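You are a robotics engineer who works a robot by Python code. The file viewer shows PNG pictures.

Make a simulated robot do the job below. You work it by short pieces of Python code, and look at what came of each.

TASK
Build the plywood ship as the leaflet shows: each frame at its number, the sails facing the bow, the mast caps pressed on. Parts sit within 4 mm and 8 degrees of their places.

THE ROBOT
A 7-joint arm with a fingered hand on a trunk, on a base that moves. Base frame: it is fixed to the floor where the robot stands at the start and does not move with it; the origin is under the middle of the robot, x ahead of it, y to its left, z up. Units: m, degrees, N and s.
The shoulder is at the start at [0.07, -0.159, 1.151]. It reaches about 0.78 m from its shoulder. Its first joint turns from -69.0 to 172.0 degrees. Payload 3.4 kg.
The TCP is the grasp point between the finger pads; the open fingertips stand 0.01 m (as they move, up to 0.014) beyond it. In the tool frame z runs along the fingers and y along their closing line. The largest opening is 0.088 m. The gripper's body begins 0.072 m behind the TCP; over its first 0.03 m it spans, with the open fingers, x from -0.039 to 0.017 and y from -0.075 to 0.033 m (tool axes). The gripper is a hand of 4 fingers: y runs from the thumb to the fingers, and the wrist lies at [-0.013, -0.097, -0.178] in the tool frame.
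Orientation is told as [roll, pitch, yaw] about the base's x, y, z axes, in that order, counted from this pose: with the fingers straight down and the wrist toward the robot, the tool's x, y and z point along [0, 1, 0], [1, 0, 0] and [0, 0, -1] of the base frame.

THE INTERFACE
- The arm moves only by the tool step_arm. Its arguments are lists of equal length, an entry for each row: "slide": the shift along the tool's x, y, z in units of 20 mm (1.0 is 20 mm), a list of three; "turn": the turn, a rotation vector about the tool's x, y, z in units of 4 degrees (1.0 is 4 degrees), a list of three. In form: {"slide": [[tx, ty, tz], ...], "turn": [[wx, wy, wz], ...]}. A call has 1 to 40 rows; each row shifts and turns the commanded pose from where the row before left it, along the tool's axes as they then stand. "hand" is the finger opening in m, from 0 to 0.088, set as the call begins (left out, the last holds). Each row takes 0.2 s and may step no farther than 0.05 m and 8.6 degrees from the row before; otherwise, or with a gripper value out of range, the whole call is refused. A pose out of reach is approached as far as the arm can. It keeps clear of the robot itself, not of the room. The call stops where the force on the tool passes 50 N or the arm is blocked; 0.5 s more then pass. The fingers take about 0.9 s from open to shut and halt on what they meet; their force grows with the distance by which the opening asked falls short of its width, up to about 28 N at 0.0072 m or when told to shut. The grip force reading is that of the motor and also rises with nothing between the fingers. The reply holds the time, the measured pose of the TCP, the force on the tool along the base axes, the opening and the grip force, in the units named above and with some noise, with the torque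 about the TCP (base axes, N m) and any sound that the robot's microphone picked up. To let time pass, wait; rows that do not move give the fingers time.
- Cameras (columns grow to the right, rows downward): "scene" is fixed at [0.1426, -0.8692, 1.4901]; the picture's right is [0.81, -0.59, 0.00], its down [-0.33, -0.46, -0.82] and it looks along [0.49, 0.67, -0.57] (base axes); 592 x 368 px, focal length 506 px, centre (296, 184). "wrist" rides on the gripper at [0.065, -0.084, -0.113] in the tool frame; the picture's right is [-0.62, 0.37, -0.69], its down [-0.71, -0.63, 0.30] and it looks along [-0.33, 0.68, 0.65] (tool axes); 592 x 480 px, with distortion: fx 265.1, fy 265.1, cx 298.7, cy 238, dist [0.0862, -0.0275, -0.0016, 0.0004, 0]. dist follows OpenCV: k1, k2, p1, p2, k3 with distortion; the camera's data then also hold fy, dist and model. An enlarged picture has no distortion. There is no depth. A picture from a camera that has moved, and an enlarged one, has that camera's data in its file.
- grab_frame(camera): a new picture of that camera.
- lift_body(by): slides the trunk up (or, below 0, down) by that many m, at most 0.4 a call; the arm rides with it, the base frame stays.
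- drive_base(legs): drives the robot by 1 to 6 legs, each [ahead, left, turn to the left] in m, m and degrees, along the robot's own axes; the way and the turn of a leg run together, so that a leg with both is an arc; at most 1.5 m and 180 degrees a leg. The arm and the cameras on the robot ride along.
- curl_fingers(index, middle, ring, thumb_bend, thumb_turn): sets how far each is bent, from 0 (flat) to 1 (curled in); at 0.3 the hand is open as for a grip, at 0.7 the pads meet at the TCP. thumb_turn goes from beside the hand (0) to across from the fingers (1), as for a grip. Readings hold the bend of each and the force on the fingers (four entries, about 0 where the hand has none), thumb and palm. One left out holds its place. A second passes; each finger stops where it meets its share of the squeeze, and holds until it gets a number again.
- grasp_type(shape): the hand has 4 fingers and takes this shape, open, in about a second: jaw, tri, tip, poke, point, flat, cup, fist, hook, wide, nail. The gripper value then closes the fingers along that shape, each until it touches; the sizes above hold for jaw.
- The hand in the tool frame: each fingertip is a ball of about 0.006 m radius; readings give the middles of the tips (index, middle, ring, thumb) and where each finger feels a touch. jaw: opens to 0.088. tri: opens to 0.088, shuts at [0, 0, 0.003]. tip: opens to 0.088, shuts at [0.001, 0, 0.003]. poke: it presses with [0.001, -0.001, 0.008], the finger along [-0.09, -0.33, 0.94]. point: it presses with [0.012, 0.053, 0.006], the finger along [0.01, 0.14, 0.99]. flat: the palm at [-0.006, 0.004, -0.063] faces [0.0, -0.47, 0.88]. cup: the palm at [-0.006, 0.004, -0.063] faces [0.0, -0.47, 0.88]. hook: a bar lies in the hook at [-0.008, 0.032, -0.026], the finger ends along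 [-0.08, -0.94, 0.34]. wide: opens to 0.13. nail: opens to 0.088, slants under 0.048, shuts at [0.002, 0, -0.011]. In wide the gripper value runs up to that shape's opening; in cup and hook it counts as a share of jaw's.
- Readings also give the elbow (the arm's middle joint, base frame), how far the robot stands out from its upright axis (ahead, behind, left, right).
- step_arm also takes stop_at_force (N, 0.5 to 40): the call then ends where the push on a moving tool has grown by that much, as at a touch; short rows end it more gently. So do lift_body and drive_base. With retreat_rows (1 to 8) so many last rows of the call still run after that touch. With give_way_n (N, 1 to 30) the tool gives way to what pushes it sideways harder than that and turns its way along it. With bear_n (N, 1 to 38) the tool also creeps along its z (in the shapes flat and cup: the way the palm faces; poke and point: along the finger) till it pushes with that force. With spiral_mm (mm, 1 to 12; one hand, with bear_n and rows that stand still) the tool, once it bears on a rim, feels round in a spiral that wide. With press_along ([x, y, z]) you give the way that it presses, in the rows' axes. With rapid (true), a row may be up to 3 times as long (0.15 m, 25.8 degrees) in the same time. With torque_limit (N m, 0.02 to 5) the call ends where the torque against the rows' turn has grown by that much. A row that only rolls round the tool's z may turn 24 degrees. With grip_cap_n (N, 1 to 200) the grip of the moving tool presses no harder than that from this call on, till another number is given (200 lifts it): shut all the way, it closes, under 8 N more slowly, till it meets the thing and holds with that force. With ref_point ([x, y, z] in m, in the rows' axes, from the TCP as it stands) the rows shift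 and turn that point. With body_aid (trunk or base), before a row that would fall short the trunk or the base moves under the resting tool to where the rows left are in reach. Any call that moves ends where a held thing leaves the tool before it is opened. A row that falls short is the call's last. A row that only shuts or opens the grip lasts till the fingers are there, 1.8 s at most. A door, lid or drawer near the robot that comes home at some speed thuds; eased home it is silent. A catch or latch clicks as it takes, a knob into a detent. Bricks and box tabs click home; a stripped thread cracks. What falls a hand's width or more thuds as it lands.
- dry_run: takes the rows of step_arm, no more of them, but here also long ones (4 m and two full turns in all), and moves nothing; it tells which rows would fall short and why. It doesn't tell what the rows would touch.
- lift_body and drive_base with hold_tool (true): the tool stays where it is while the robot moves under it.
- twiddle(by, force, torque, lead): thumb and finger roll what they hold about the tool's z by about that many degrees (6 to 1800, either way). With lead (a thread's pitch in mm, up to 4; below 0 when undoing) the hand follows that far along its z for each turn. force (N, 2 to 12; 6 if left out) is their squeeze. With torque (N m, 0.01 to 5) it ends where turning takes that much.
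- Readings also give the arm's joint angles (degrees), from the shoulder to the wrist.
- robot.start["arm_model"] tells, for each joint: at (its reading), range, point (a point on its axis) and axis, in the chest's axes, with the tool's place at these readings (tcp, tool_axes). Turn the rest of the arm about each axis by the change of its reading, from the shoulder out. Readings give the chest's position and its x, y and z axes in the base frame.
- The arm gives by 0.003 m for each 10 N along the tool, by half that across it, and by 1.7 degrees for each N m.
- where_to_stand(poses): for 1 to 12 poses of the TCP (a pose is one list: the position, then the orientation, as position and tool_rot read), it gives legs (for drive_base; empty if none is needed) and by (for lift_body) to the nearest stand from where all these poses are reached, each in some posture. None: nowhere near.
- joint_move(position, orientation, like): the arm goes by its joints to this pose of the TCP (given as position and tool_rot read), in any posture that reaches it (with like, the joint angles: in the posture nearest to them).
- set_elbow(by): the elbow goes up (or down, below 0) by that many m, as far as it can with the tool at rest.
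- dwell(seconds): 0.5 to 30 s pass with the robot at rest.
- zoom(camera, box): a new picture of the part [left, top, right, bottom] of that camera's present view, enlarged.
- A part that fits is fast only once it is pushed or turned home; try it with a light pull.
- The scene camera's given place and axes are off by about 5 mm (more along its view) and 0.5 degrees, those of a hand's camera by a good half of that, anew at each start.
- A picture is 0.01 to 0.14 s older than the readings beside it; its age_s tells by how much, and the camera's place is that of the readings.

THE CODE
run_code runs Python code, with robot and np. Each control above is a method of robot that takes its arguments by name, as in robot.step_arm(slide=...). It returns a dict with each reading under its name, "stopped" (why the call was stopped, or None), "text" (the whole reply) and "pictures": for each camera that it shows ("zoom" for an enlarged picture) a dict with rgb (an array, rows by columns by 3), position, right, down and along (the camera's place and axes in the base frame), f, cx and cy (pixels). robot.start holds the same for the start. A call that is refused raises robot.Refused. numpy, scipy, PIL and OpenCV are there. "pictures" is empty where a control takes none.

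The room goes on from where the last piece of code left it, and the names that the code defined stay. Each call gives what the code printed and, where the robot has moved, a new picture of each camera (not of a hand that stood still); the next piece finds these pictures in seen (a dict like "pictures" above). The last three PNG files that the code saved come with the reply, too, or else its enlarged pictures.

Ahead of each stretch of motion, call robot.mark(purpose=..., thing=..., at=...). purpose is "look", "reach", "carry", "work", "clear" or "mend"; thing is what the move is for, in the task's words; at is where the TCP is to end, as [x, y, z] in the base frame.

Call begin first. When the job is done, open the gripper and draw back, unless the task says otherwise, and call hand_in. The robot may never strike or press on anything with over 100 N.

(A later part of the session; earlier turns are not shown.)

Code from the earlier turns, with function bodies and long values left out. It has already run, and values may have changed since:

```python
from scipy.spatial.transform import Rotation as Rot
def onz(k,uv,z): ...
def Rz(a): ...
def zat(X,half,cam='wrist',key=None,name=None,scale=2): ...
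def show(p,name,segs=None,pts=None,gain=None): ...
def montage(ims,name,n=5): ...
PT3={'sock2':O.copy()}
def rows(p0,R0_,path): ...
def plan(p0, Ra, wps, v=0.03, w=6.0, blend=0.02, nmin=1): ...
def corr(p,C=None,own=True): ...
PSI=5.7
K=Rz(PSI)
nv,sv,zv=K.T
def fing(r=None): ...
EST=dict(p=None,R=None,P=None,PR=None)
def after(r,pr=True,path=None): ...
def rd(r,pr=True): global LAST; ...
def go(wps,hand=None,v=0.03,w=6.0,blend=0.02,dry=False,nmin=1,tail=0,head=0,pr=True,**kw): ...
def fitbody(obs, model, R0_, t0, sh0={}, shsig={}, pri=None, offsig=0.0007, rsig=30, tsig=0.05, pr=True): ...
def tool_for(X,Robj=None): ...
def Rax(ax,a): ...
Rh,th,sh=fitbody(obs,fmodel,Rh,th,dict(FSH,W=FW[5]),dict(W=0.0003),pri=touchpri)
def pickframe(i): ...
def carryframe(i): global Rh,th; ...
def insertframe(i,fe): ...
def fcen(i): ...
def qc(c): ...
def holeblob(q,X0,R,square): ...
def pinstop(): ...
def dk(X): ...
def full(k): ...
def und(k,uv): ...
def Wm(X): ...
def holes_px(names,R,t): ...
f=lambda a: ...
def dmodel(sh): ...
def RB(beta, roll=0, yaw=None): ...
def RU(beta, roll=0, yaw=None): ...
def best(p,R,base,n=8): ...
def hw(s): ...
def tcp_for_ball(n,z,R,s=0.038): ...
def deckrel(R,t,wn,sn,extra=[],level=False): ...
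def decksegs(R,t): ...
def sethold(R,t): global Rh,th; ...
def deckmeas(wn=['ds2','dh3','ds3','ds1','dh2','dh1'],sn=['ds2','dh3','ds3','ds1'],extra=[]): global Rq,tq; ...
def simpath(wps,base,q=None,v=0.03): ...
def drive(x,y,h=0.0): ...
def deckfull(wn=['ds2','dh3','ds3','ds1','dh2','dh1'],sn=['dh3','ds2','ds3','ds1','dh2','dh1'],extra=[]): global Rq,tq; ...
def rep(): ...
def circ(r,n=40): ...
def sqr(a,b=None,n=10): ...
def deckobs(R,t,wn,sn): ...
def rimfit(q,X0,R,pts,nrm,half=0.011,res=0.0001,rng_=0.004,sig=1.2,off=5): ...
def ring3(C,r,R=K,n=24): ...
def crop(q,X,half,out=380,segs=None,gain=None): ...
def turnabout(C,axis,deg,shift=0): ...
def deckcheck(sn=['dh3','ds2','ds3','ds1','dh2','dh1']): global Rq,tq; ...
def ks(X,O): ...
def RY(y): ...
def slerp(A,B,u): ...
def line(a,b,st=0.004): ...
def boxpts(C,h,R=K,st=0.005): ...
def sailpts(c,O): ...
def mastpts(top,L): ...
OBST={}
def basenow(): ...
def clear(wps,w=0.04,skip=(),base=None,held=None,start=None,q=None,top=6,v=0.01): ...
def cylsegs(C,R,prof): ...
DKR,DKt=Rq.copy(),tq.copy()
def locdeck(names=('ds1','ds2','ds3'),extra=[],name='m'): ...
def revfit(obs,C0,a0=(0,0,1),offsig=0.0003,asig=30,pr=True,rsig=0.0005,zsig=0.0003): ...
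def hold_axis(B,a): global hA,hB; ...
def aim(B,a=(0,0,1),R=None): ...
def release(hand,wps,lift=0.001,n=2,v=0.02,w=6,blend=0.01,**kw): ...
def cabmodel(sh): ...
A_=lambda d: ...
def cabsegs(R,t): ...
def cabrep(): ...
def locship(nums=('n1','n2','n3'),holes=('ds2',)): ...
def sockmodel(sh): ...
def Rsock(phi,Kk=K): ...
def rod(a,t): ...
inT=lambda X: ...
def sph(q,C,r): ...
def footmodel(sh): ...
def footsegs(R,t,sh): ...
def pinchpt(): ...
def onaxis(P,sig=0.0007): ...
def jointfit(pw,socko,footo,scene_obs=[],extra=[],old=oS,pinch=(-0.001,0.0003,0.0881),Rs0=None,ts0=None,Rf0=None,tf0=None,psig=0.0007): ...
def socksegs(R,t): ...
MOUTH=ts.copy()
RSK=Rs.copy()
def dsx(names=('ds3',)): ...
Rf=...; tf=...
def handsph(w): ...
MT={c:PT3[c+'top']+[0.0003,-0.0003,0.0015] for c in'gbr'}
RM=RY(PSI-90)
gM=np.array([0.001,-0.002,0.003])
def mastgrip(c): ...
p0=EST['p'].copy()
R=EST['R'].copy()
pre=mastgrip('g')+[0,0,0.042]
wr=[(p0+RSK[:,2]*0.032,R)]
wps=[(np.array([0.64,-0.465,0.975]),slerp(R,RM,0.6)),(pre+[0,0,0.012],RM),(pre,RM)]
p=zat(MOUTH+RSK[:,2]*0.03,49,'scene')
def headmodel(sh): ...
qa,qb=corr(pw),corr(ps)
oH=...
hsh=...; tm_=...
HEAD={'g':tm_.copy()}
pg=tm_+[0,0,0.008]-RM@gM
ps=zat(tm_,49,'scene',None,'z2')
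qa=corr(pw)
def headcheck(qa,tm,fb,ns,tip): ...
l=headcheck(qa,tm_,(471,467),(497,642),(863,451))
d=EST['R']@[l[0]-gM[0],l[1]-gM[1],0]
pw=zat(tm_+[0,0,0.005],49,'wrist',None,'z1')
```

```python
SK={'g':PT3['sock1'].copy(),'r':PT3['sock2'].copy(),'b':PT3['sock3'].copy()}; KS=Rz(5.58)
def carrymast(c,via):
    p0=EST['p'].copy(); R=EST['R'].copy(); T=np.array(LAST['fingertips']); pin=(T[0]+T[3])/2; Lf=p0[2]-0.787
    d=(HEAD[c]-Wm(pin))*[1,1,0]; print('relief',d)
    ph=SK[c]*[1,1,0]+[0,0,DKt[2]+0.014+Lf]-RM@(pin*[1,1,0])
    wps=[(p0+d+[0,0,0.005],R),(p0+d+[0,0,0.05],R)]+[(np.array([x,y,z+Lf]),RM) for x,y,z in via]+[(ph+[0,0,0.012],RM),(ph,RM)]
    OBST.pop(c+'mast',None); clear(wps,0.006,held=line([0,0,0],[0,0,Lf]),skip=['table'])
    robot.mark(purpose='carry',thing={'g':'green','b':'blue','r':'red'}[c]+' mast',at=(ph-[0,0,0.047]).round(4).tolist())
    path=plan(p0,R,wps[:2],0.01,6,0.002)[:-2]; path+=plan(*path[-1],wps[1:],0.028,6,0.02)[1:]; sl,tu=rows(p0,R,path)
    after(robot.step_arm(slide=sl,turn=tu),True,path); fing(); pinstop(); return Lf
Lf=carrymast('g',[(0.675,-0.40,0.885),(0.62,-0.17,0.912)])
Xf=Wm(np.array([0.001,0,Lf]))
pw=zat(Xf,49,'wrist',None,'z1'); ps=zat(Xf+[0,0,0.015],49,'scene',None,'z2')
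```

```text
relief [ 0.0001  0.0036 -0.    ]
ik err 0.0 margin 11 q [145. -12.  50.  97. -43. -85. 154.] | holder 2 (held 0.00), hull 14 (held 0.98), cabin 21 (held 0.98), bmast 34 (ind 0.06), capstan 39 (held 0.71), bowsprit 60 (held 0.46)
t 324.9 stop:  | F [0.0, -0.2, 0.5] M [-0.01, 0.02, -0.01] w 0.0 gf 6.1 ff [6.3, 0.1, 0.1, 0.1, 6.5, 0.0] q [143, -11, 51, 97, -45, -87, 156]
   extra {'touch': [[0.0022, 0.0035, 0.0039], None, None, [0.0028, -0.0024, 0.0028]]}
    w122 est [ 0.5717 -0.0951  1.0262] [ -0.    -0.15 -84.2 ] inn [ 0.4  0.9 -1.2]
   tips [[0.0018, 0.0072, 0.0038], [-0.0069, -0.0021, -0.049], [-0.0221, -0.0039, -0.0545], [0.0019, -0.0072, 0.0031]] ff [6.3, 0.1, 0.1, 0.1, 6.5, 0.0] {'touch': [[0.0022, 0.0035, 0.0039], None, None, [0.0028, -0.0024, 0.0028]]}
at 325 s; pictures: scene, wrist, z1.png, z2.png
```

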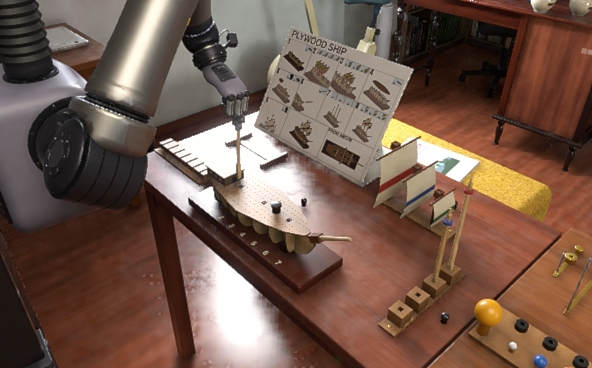

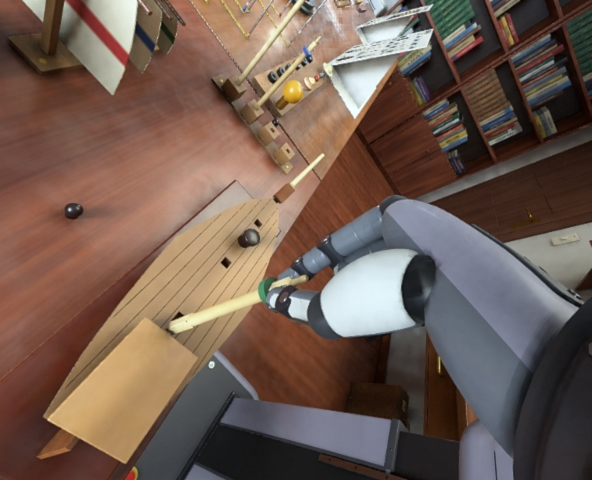

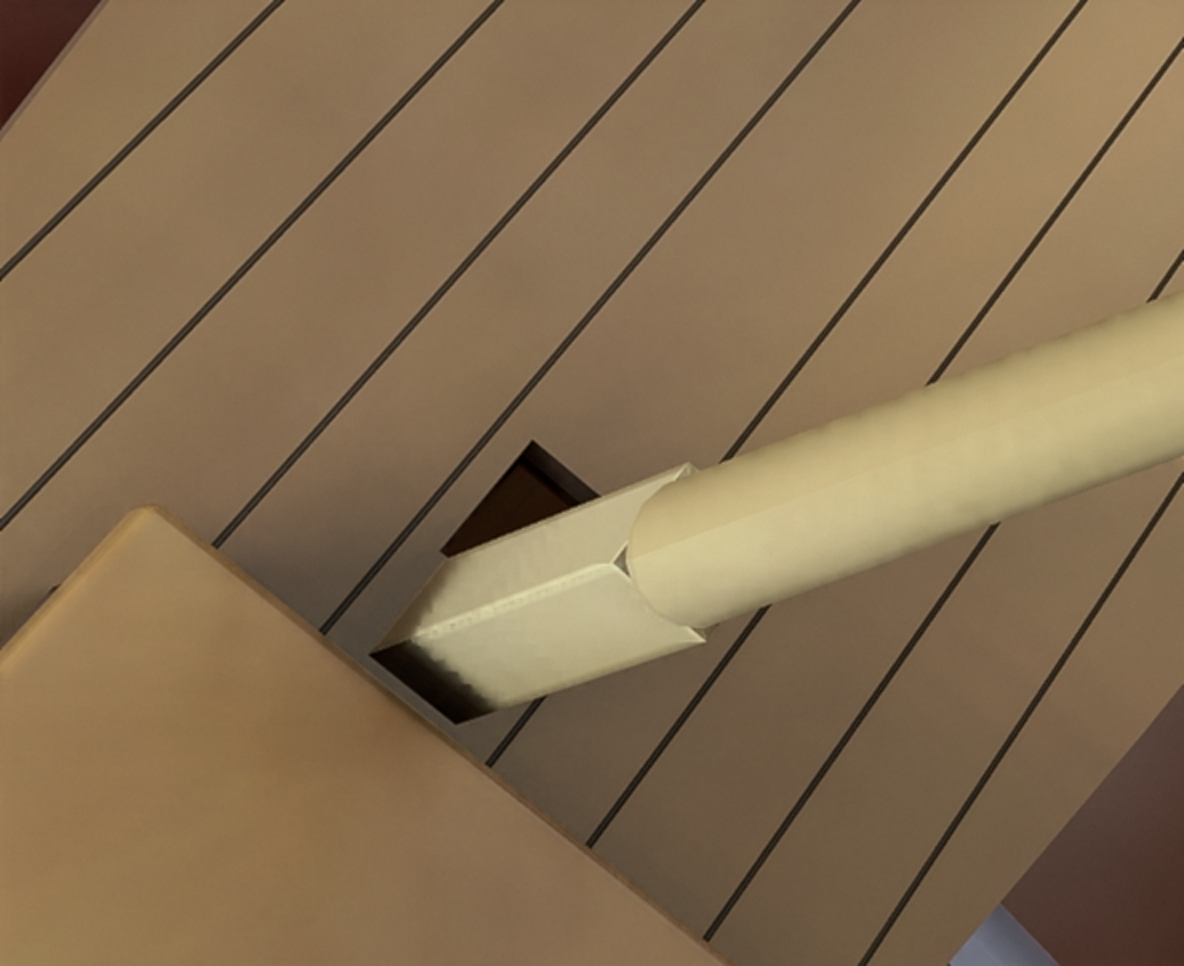

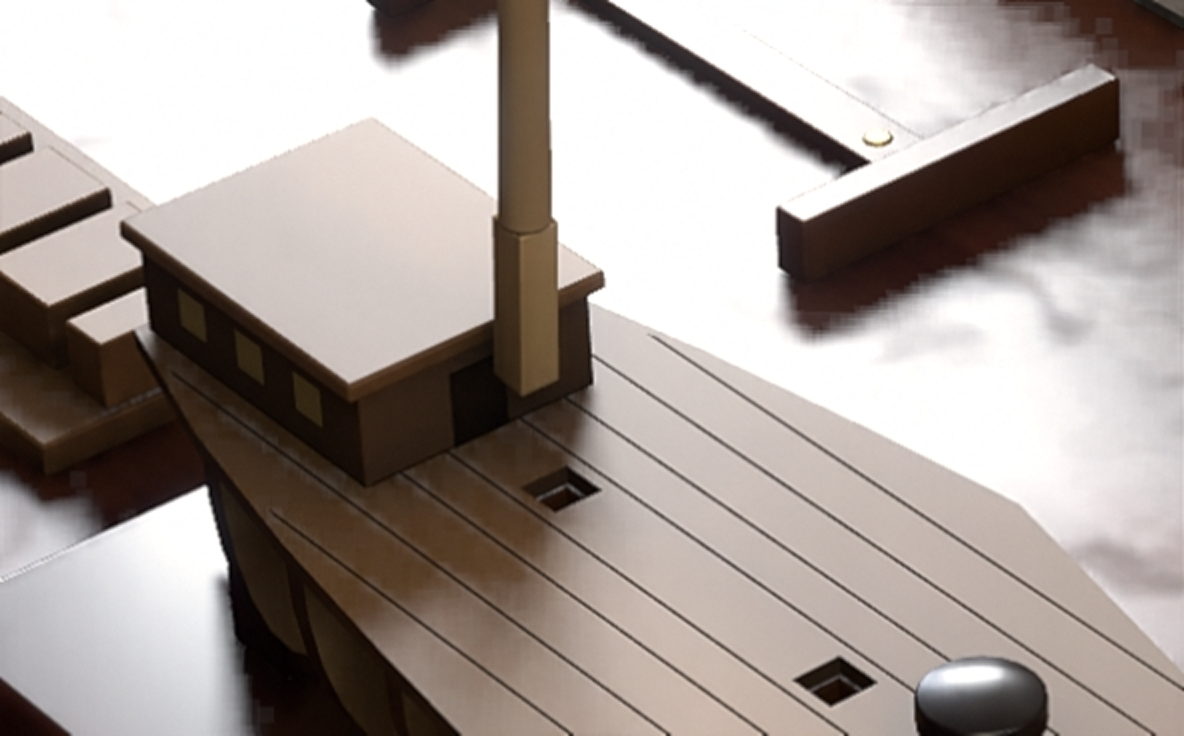

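```python
for k in('ds1','ds2','ds3'):
    for nx,sx in(('n',-1),('f',1)):
        for ny,sy in(('b',-1),('s',1)): PT3[k+nx+ny]=PT3['k'+k]+DKR@[sx*0.0051,sy*0.0051,0]
PT3['capball1']=PT3['cap1']
locdeck(('ds2','ds3'),extra=[('ds1fb',pw,np.array([533.,440]))])
msh=dict(a=0.00394,L=0.035)
def fitfoot(fo,so,R0_,t0_,c,fix=True):
    global Rf,tf,msh
    qa,qb=corr(pw),corr(ps); P=Wm(PINM)
    pri=lambda R,t,sh:(R.T@(P-t)-[0,0,LP])/[0.0006,0.0006,0.001]
    obs=[(qa,False,A_(fo))]+([(qb,True,A_(so))] if so else [])
    Rf,tf,sh=fitbody(obs,footmodel,R0_,t0_,msh,dict(a=0.0002,L=0.0002 if fix else 0.003),pri=pri,offsig=0.0003)
    if not fix: msh=sh
    print('foot vs socket',(1000*KS.T@(tf-SK[c])).round(2),'rot',np.degrees(Rot.from_matrix(KS.T@Rf).as_rotvec()).round(2),'pinch vs socket',(1000*KS.T@(P-SK[c])).round(1),'LP',round(1000*(Rf.T@(P-tf))[2],1)); sethold(Rf,tf)
PINM=np.array([0.0015,0.0002,0.0033]); LP=Lf-0.0033
fitfoot(dict(Tfs=(611,563),Bfs=(370,654),Tfb=(689,463),Bfb=(443,557),Tns=(706,641),Bns=(456,724)),dict(Tnb=(519,237),Bnb=(521,396),Tns=(493,219),Bns=(495,378),Tfb=(557,222),Bfb=(559,380)),KS,Xf,'g',False)
montage([crop(corr(q_),tf+[0,0,0.012],0.025,590,footsegs(Rf,tf,msh)) for q_ in(pw,ps)],'z1',2)
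```

```text
ds2 [-0.7 -1.2] 7.4; ds3 [-0.7 -1.2] 7.2; 
locate d [ 0.4   0.94 -0.26] rot [ 0.04 -0.02  0.01] res [0.1 0.2 0.4]
fit t [575.23 -81.59 889.04] sd [0.12 0.13 0.33] drot [ 5.36 -0.19 -0.08] sd [0.19 0.18 0.71] off [-0.2  0.2  0.2] {'a': np.float64(3.98), 'L': np.float64(34.77)} rms 0.64 max 1.4
foot vs socket [ 4.47 13.92 18.74] rot [ 5.32 -0.71 -0.08] pinch vs socket [  1.7   1.5 152.4] LP 134.2
in hand th [  4.3 -12.4 136.9] rv [-174.57   -0.47    1.06]
at 325 s; pictures: m.png, z1.png
```

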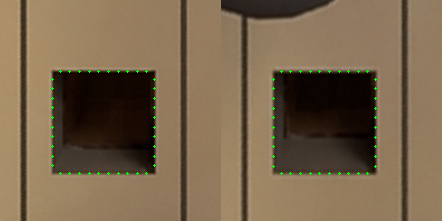

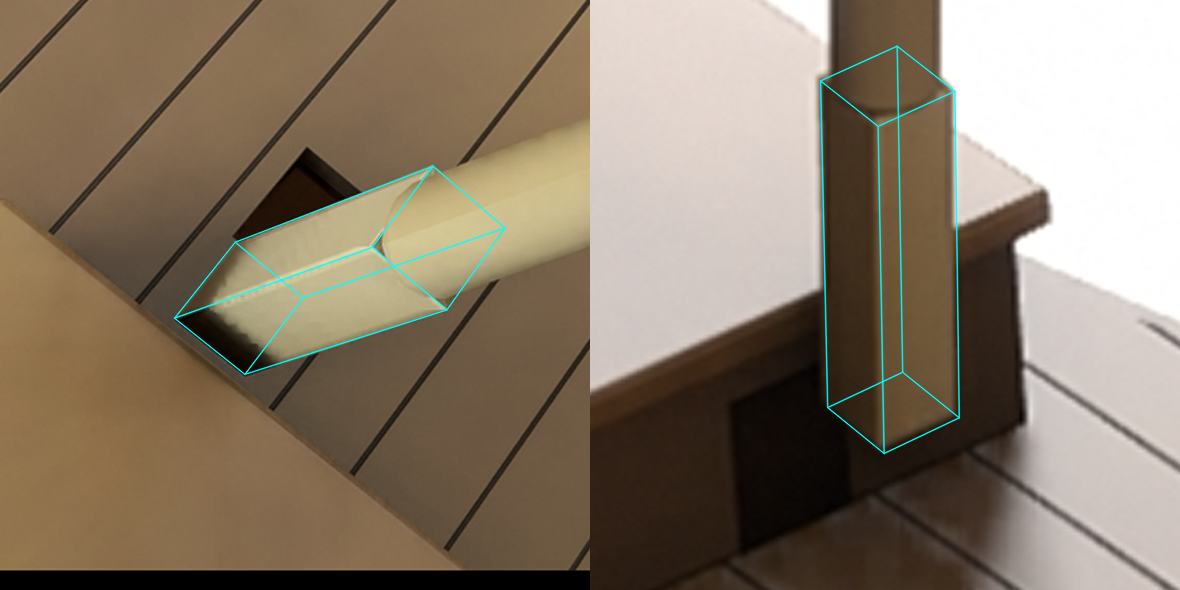

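```python
w1=tool_for(SK['g']*[1,1,0]+[0,0,0.887],KS); w2=tool_for(SK['g']*[1,1,0]+[0,0,0.8775],KS)
go([w1,w2],v=0.004,w=1.5,dry=True)
go([w1,w2],v=0.004,w=1.5,blend=0.002); fing(); pinstop()
Xf=Wm(th); pw=zat(Xf+[0,0,0.01],49,'wrist',None,'z1'); ps=zat(Xf+[0,0,0.015],49,'scene',None,'z2')
```

```text
8 every row is in reach

t 326.9 stop:  | F [0.1, 0.6, -0.8] M [-0.03, 0.01, 0.03] w 0.0007 gf 5.6 ff [6.8, 0.0, 0.1, 0.0, 7.0, 0.0] q [140, -14, 51, 95, -47, -91, 157]
   extra {'touch': [[0.0004, 0.0028, 0.0036], None, None, [0.0007, -0.0029, 0.0032]]}
    w123 est [ 0.5695 -0.0957  1.0153] [ -0.74  -5.37 -84.09] inn [ 0.3 -1.1  2.2]
   tips [[0.0007, 0.0065, 0.004], [-0.0069, -0.0021, -0.049], [-0.0221, -0.0039, -0.0545], [0.0004, -0.0075, 0.0035]] ff [6.8, 0.0, 0.1, 0.0, 7.0, 0.0] {'touch': [[0.0004, 0.0028, 0.0036], None, None, [0.0007, -0.0029, 0.0032]]}
at 327 s; pictures: scene, wrist, z1.png, z2.png
```

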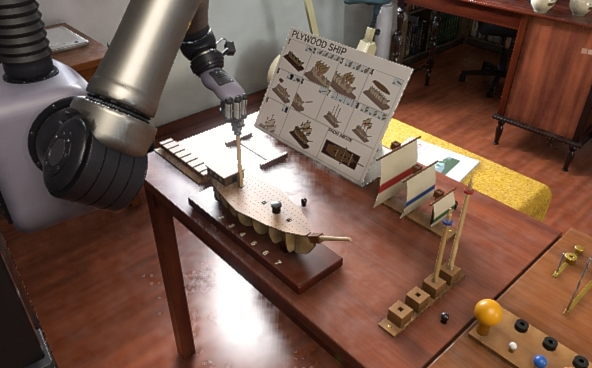

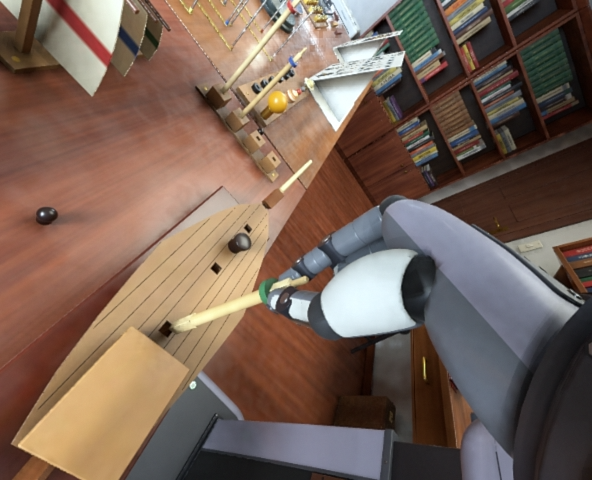

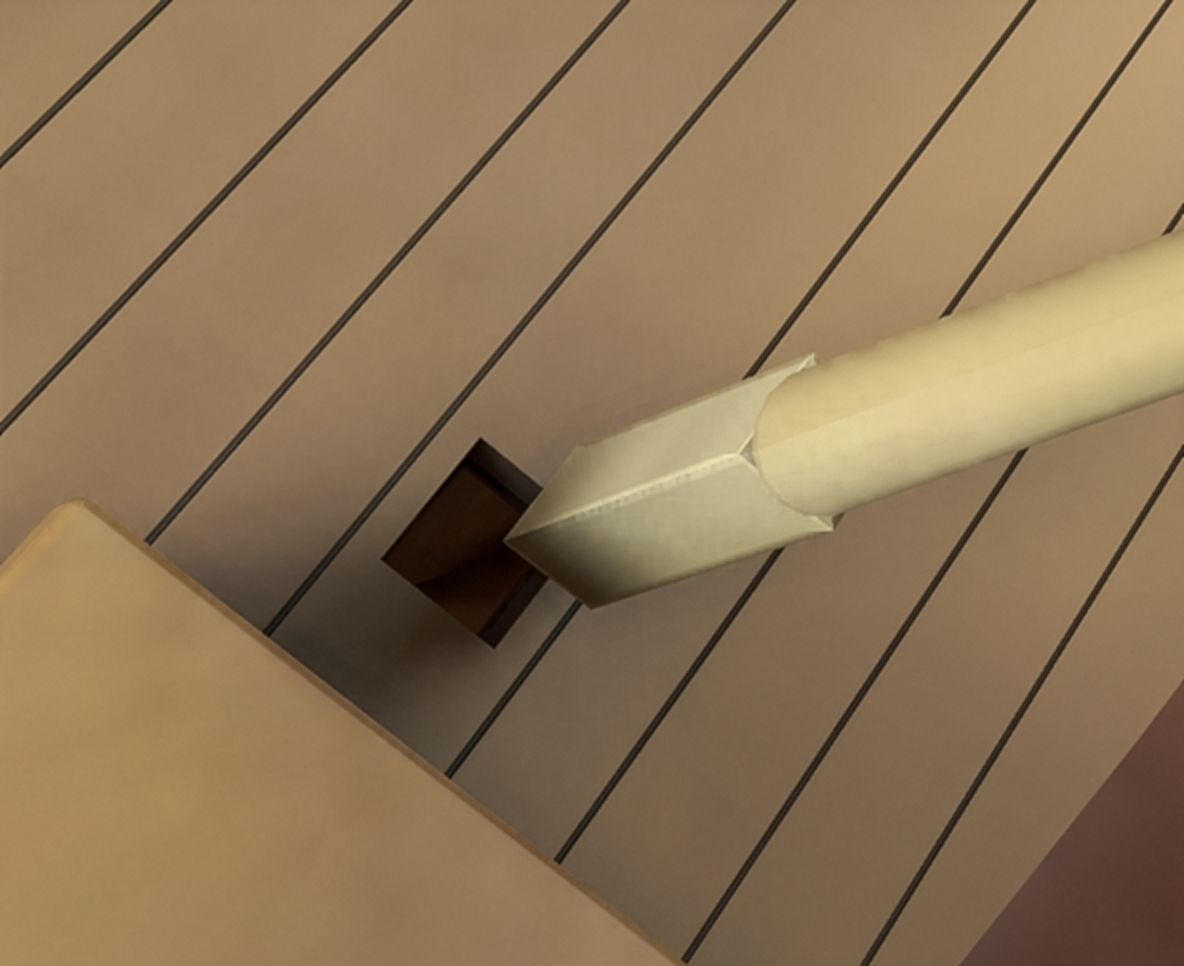

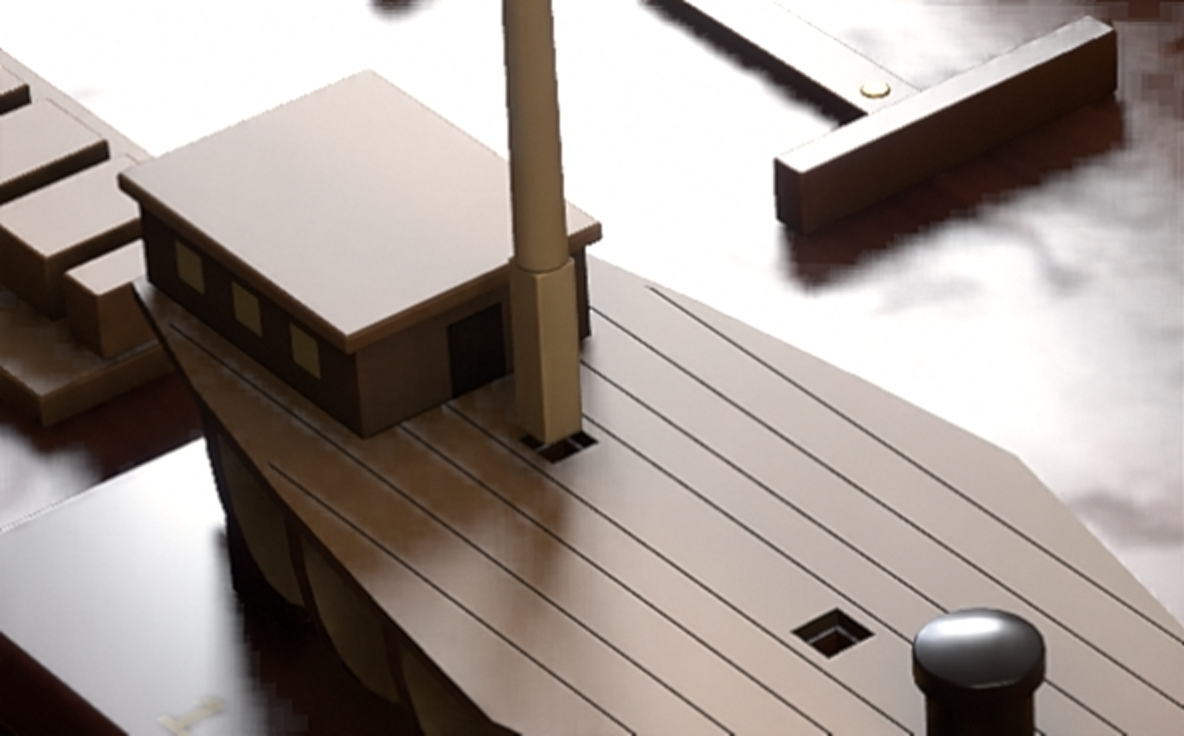

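```python
LP=0.1342
def hc(k,**kw): return [(k+n,pw,np.array(uv,float)) for n,uv in kw.items()]
locdeck(('ds2','ds3'),extra=hc('ds1',fb=(481,437),fs=(382,559),ns=(495,648)),name=None)
fitfoot(dict(Tfs=(738,454),Bfs=(505,542),Tfb=(814,353),Bfb=(577,446),Tns=(834,531),Bns=(591,609)),dict(Tnb=(536,276),Bnb=(545,446),Tns=(510,258),Bns=(518,426),Tfb=(573,260),Bfb=(583,430)),KS,Xf,'g')
```

```text
ds2 [0.9 1.3] 7.7; ds3 [0.9 1.6] 7.5; 
locate d [-0.53 -0.65  0.64] rot [-0.05  0.02 -0.  ] res [0.3 0.1 0.4 0.1 0. ]
fit t [569.56 -98.53 879.66] sd [0.12 0.15 0.29] drot [-0.9   0.88  0.22] sd [0.18 0.18 0.72] off [-0.1  0.2  0.2] {'a': np.float64(3.97), 'L': np.float64(34.71)} rms 0.48 max 1.1
foot vs socket [-2.82 -2.39  9.36] rot [-0.81  0.96  0.22] pinch vs socket [ -1.7  -0.7 142.4] LP 133.0
in hand th [  2.1 -10.7 135.9] rv [-175.39   -0.04   -0.3 ]
at 327 s; pictures: 1015_zoom.png, 1016_zoom.png
```

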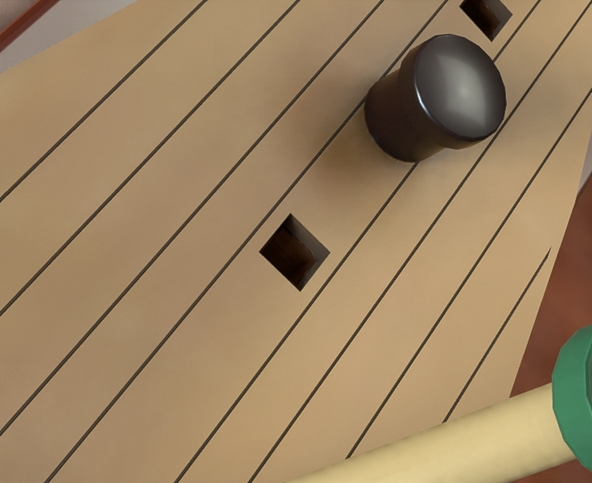

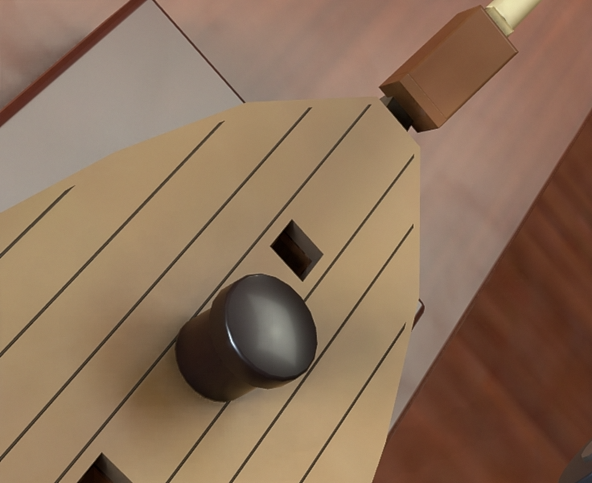

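```python
p0=EST['p'].copy(); d=(SK['g']-tf)*[1,1,0]
go([(p0+d+[0,0,-0.001],None),(p0+d+[0,0,-0.0065],None)],v=0.0013,blend=0.0005,stop_at_force=2); fing(); pinstop()
Xf=Wm(th); pw=zat(Xf+[0,0,0.01],49,'wrist',None,'z1'); ps=zat(Xf+[0,0,0.015],49,'scene',None,'z2')
```

```text
t 329.2 stop:  | F [0.2, -0.4, -0.3] M [-0.03, -0.01, -0.01] w 0.0007 gf 6.1 ff [6.8, 0.0, 0.0, 0.0, 7.0, 0.1] q [139, -15, 51, 94, -47, -90, 157]
   extra {'touch': [[0.0006, 0.003, 0.0027], None, None, [0.0011, -0.0032, 0.0026]]}
    w124 est [ 0.5717 -0.094   1.0094] [ -0.78  -5.37 -84.09] inn [ 0.4 -1.7 -0.1]
   tips [[0.0007, 0.0065, 0.004], [-0.0069, -0.0021, -0.049], [-0.0221, -0.0039, -0.0545], [0.0004, -0.0075, 0.0035]] ff [6.8, 0.0, 0.0, 0.0, 7.0, 0.1] {'touch': [[0.0006, 0.003, 0.0027], None, None, [0.0011, -0.0032, 0.0026]]}
at 329 s; pictures: scene, wrist, z1.png, z2.png
```

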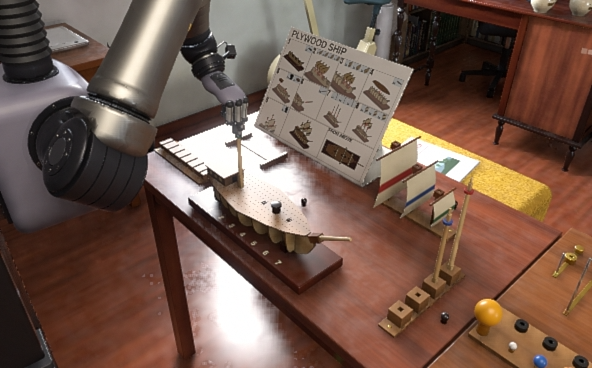

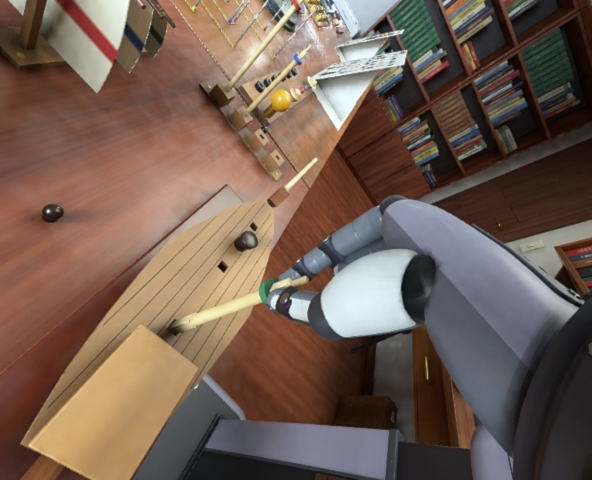

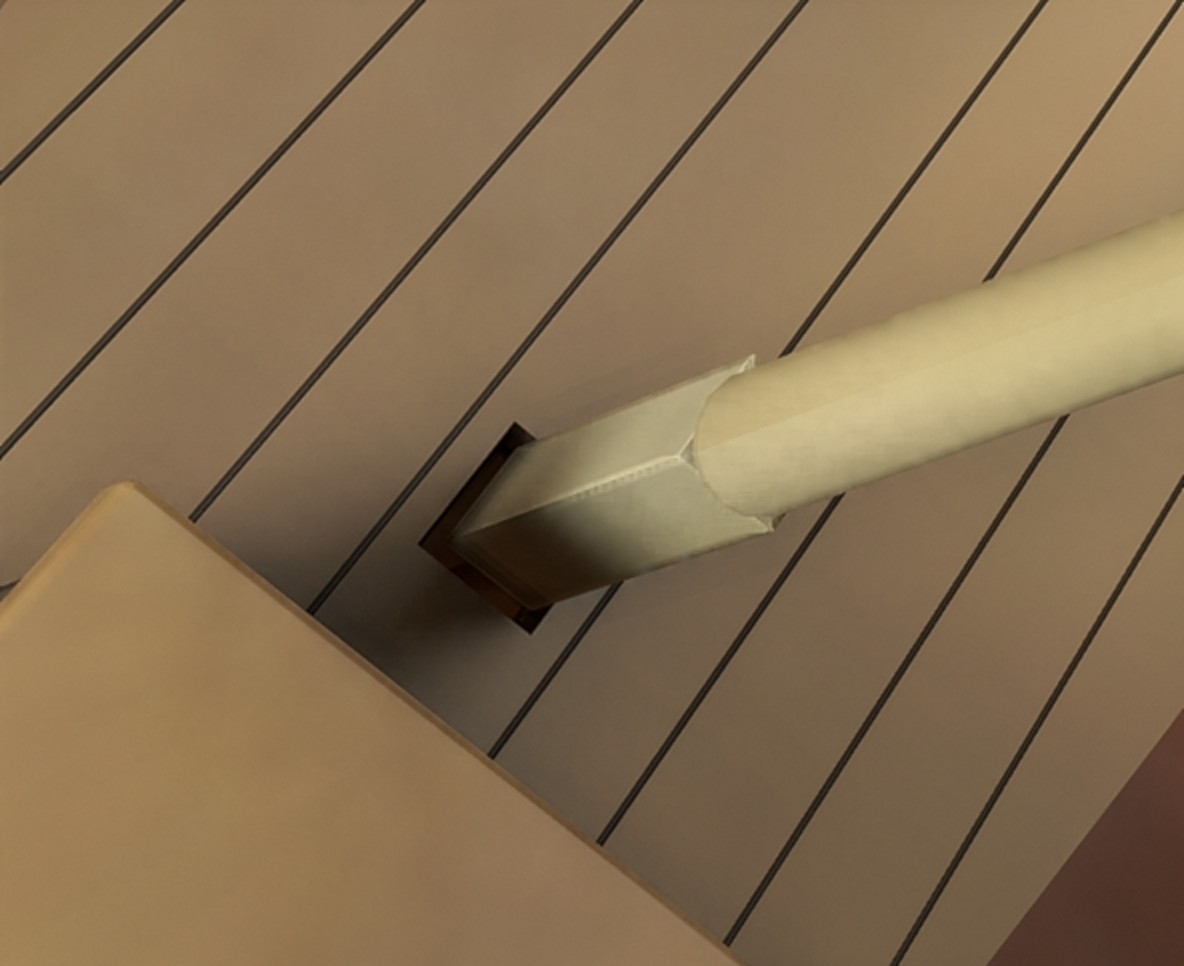

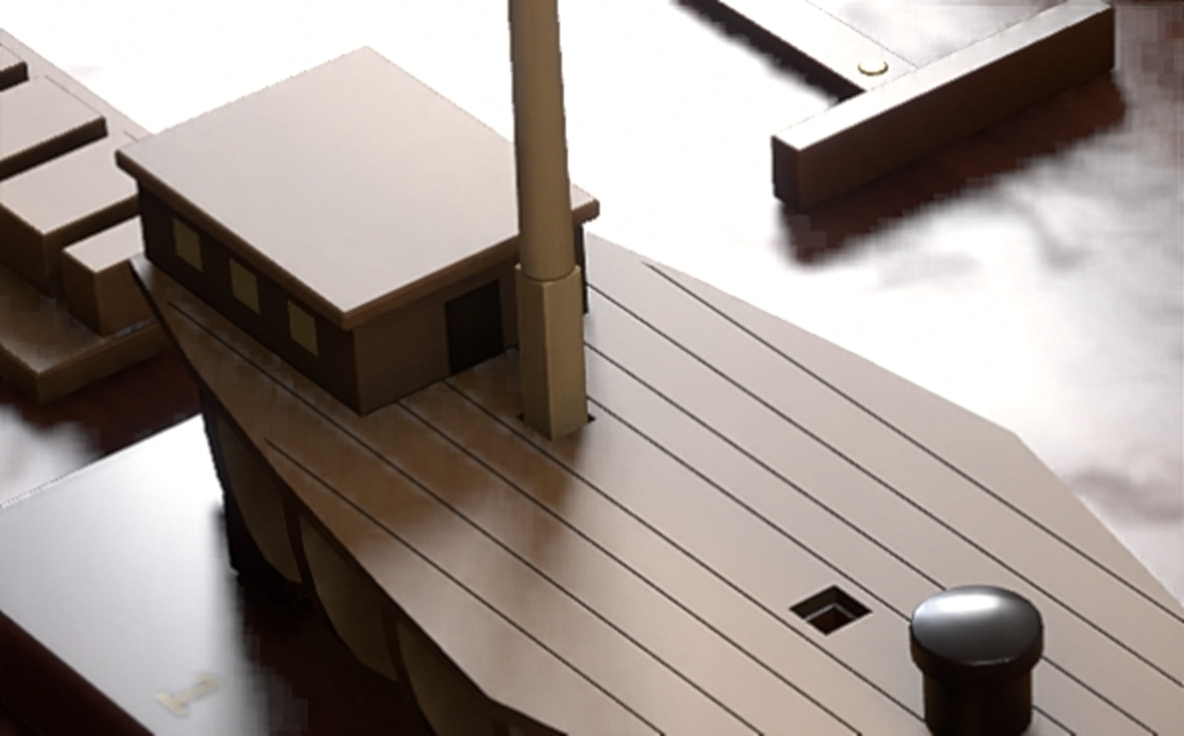

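```python
LP=0.1335
locdeck(('ds2','ds3'),extra=hc('ds1',fb=(516,421),fs=(418,544),ns=(531,634)),name=None)
fitfoot(dict(Tfs=(678,456),Bfs=(445,543),Tfb=(754,354),Bfb=(517,448),Tns=(774,533),Bns=(531,611)),dict(Tnb=(542,284),Tns=(516,266),Tfb=(580,268)),KS,Xf,'g')
def sinkmast(c,F=4):
    p0=EST['p'].copy(); d=(SK[c]-tf)*[1,1,0]; e=(SK[c]-(tf+Rf[:,2]*LP))*[1,1,0]; h=tf[2]-SK[c][2]
    wps=[(p0+d+[0,0,-0.0005],None),(p0+d+[0,0,-h-0.004],None)]
    p1=wps[-1][0]; w2=[(p0+e+[0,0,-h-0.011],None),(p0+e+[0,0,-h-0.036],None)]
    path=plan(p0,EST['R'],wps,0.0016,1,0.0005); path+=plan(*path[-1],w2,0.004,1,0.001)[1:]; sl,tu=rows(p0,EST['R'],path)
    robot.mark(purpose='work',thing={'g':'green','b':'blue','r':'red'}[c]+' mast',at=(w2[-1][0]+[0,0,0.006]).round(4).tolist())
    after(robot.step_arm(slide=sl,turn=tu,stop_at_force=F),True,path); fing(); pinstop(); print('depth in socket',round(1000*(SK[c][2]-Wm(th)[2]),1))
if np.abs(KS.T@(tf-SK['g']))[:2].max()<0.0016:
    sinkmast('g',3.5)
    pw=zat(SK['g']+[0,0,0.01],49,'wrist',None,'z1'); ps=zat(SK['g']+[0,0,0.015],49,'scene',None,'z2')
```

```text
ds2 [ 0.1 -0.4] 7.1; ds3 [ 0.1 -0.9] 7.1; 
locate d [-0.18 -0.29 -0.61] rot [ 0.04  0.01 -0.02] res [0.2 0.7 0.3 0.4 0.4]
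fit t [571.91 -96.58 871.74] sd [0.13 0.18 0.35] drot [-0.84  0.77  0.42] sd [0.2  0.19 0.75] off [-0.  0.  0.] {'a': np.float64(4.0), 'L': np.float64(34.71)} rms 0.38 max 0.8
foot vs socket [-0.29 -0.68  1.44] rot [-0.76  0.85  0.42] pinch vs socket [  1.    1.2 135.2] LP 133.8
in hand th [  2.1 -10.4 136.7] rv [-175.43    0.28   -0.08]
t 332.8 stop: stopped in row 16: the force on the tool changed by as much as was asked; the commanded po | F [0.5, -0.5, 0.1] M [0.0, 0.02, 0.0] w 0.0009 gf 5.6 ff [6.5, 0.1, 0.0, 0.0, 7.1, 0.0] q [134, -15, 50, 95, -51, -89, 161]
   extra {'touch': [[0.0007, 0.0029, 0.0031], None, None, [-0.0001, -0.0033, 0.0024]]}
    w125 est [ 0.57   -0.0956  0.9788] [ -0.82  -5.28 -84.1 ] inn [ 0.6 -0.6  0. ]
   tips [[0.0007, 0.0065, 0.004], [-0.0069, -0.0021, -0.049], [-0.0221, -0.0039, -0.0545], [0.0002, -0.0064, 0.0021]] ff [6.5, 0.1, 0.0, 0.0, 7.1, 0.0] {'touch': [[0.0007, 0.0029, 0.0031], None, None, [-0.0001, -0.0033, 0.0024]]}
depth in socket 28.6
at 333 s; pictures: scene, wrist, z1.png, z2.png
```

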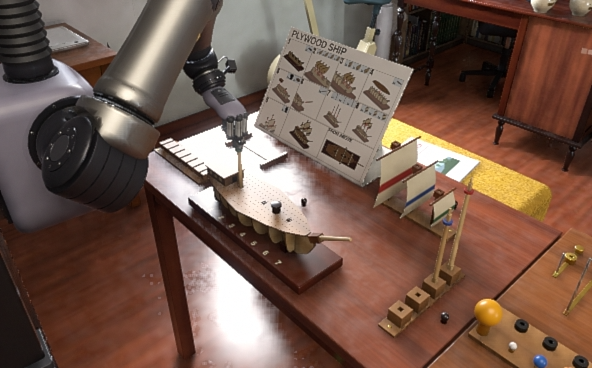

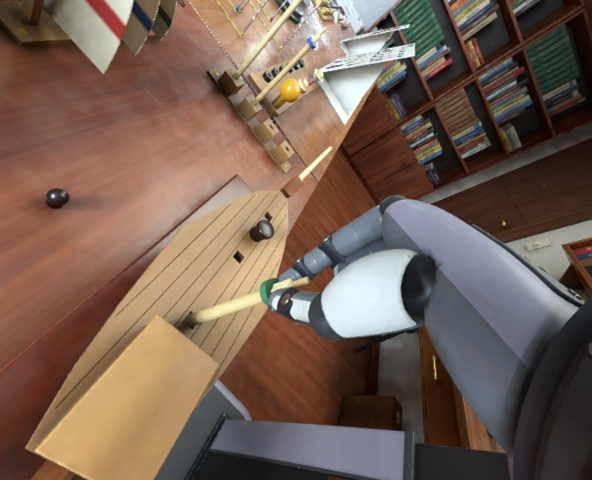

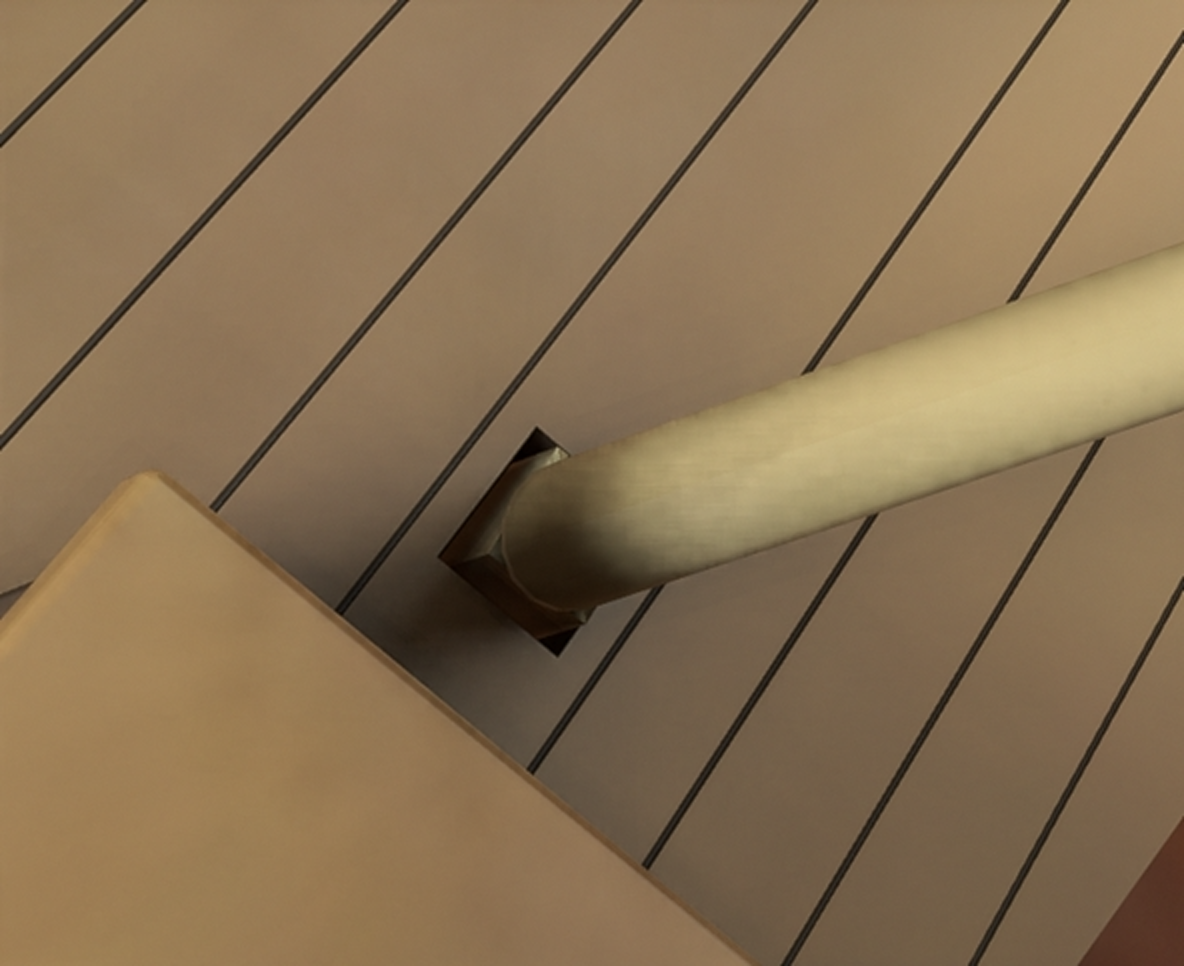

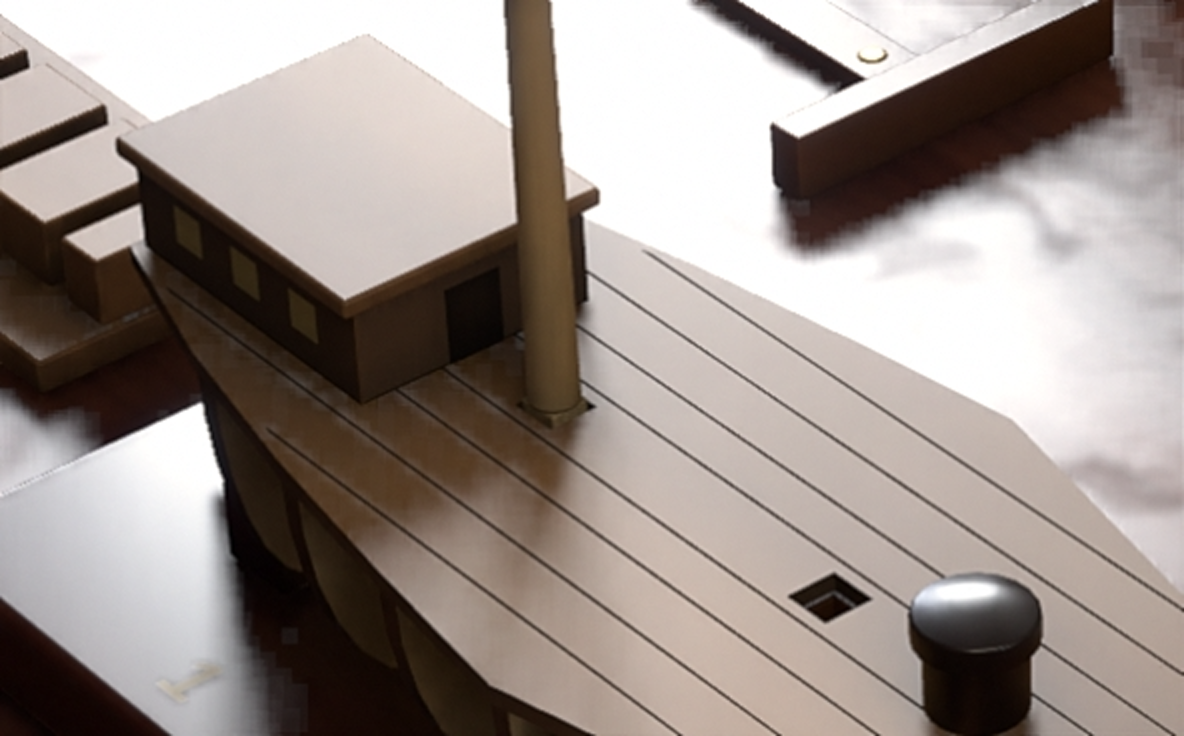

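```python
RM0=RM.copy(); RM=Rax(nv,-4.7)@RM0; gM=np.array([0.001,-0.0003,0.003])
SHIPTOP={}
def seated(c,L):
    top=SK[c]*[1,1,0]+[0,0,SK[c][2]-0.0286+L]; SHIPTOP[c]=top; OBST['ship'+c]=mastpts(top,top[2]-0.875); print(top)
seated('g',0.9411-0.787)
def tomast(c,prev,via):
    global pw,ps
    p0=EST['p'].copy(); R=EST['R'].copy(); Hc=MT[c]-[0,0,0.0266]; pre=Hc+[0,0,0.008+0.04]-RM@gM
    wr=[(p0+[0,0,0.036],R)]; wps=[(np.array(v_),RM) for v_ in via]+[(pre+[0,0.004,0.012],RM),(pre,RM)]
    clear(wr+wps,0.022,skip=['table'])
    nm={'g':'green','b':'blue','r':'red'}
    robot.mark(purpose='clear',thing=nm[prev]+' mast',at=wr[0][0].round(4).tolist()); release(0.022,wr,lift=0,n=2,v=0.014)
    robot.mark(purpose='reach',thing=nm[c]+' mast',at=(pre-[0,0,0.04]).round(4).tolist()); go(wps,v=0.04,w=7); fing(); pinstop()
    pw=zat(Hc+[0,0,0.012],49,'wrist','w_%s1'%c,'z1'); ps=zat(Hc+[0,0,0.015],49,'scene','s_%s1'%c,'z2')
    p=zat(SHIPTOP[prev]-[0,0,0.05],90,'scene'); show(corr(p),'z3',[(SK[prev]+[0,0,0.004],SHIPTOP[prev])])
tomast('b','g',[(0.61,-0.17,1.03)])
```

```text
[ 0.5721 -0.0959  0.9958]
ik err 0.0 margin 7 q [135.  14.   1.  81. -64. -60. 111.] | shipg 6 (ind 0.00), bmast 21 (thumb 0.98), rmast 39 (ind 0.98), cabin 73 (thumb 0.00), hull 88 (thumb 0.00), capstan 118 (ind 0.00)
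t 335.9 stop:  | F [-0.7, 0.5, -0.6] M [0.01, -0.04, 0.01] w 0.0211 gf 0.0 ff [0.0, 0.0, 0.0, 0.0, 0.0, 0.0] q [138, -14, 53, 95, -48, -92, 159]
    w126 est [ 0.5696 -0.0954  1.0143] [ -0.84  -5.26 -84.11] inn [-1.9  1.1 -0.9]
t 339.7 stop:  | F [0.3, 0.1, -0.4] M [0.0, -0.01, 0.01] w 0.0211 gf 0.1 ff [0.0, 0.0, 0.0, 0.1, 0.1, 0.0] q [133, 28, 18, 82, -82, -73, 116]
    w127 est [ 0.7424 -0.4902  1.007 ] [  0.12  -4.79 -84.56] inn [-0.  -0.7  0.8]
   tips [[0.0002, 0.0173, 0.0033], [-0.008, -0.0026, -0.0384], [-0.0207, -0.0062, -0.047], [-0.0004, -0.017, 0.0017]] ff [0.0, 0.0, 0.0, 0.1, 0.1, 0.0] {}
at 340 s; pictures: scene, wrist, z1.png, z2.png, z3.png
```

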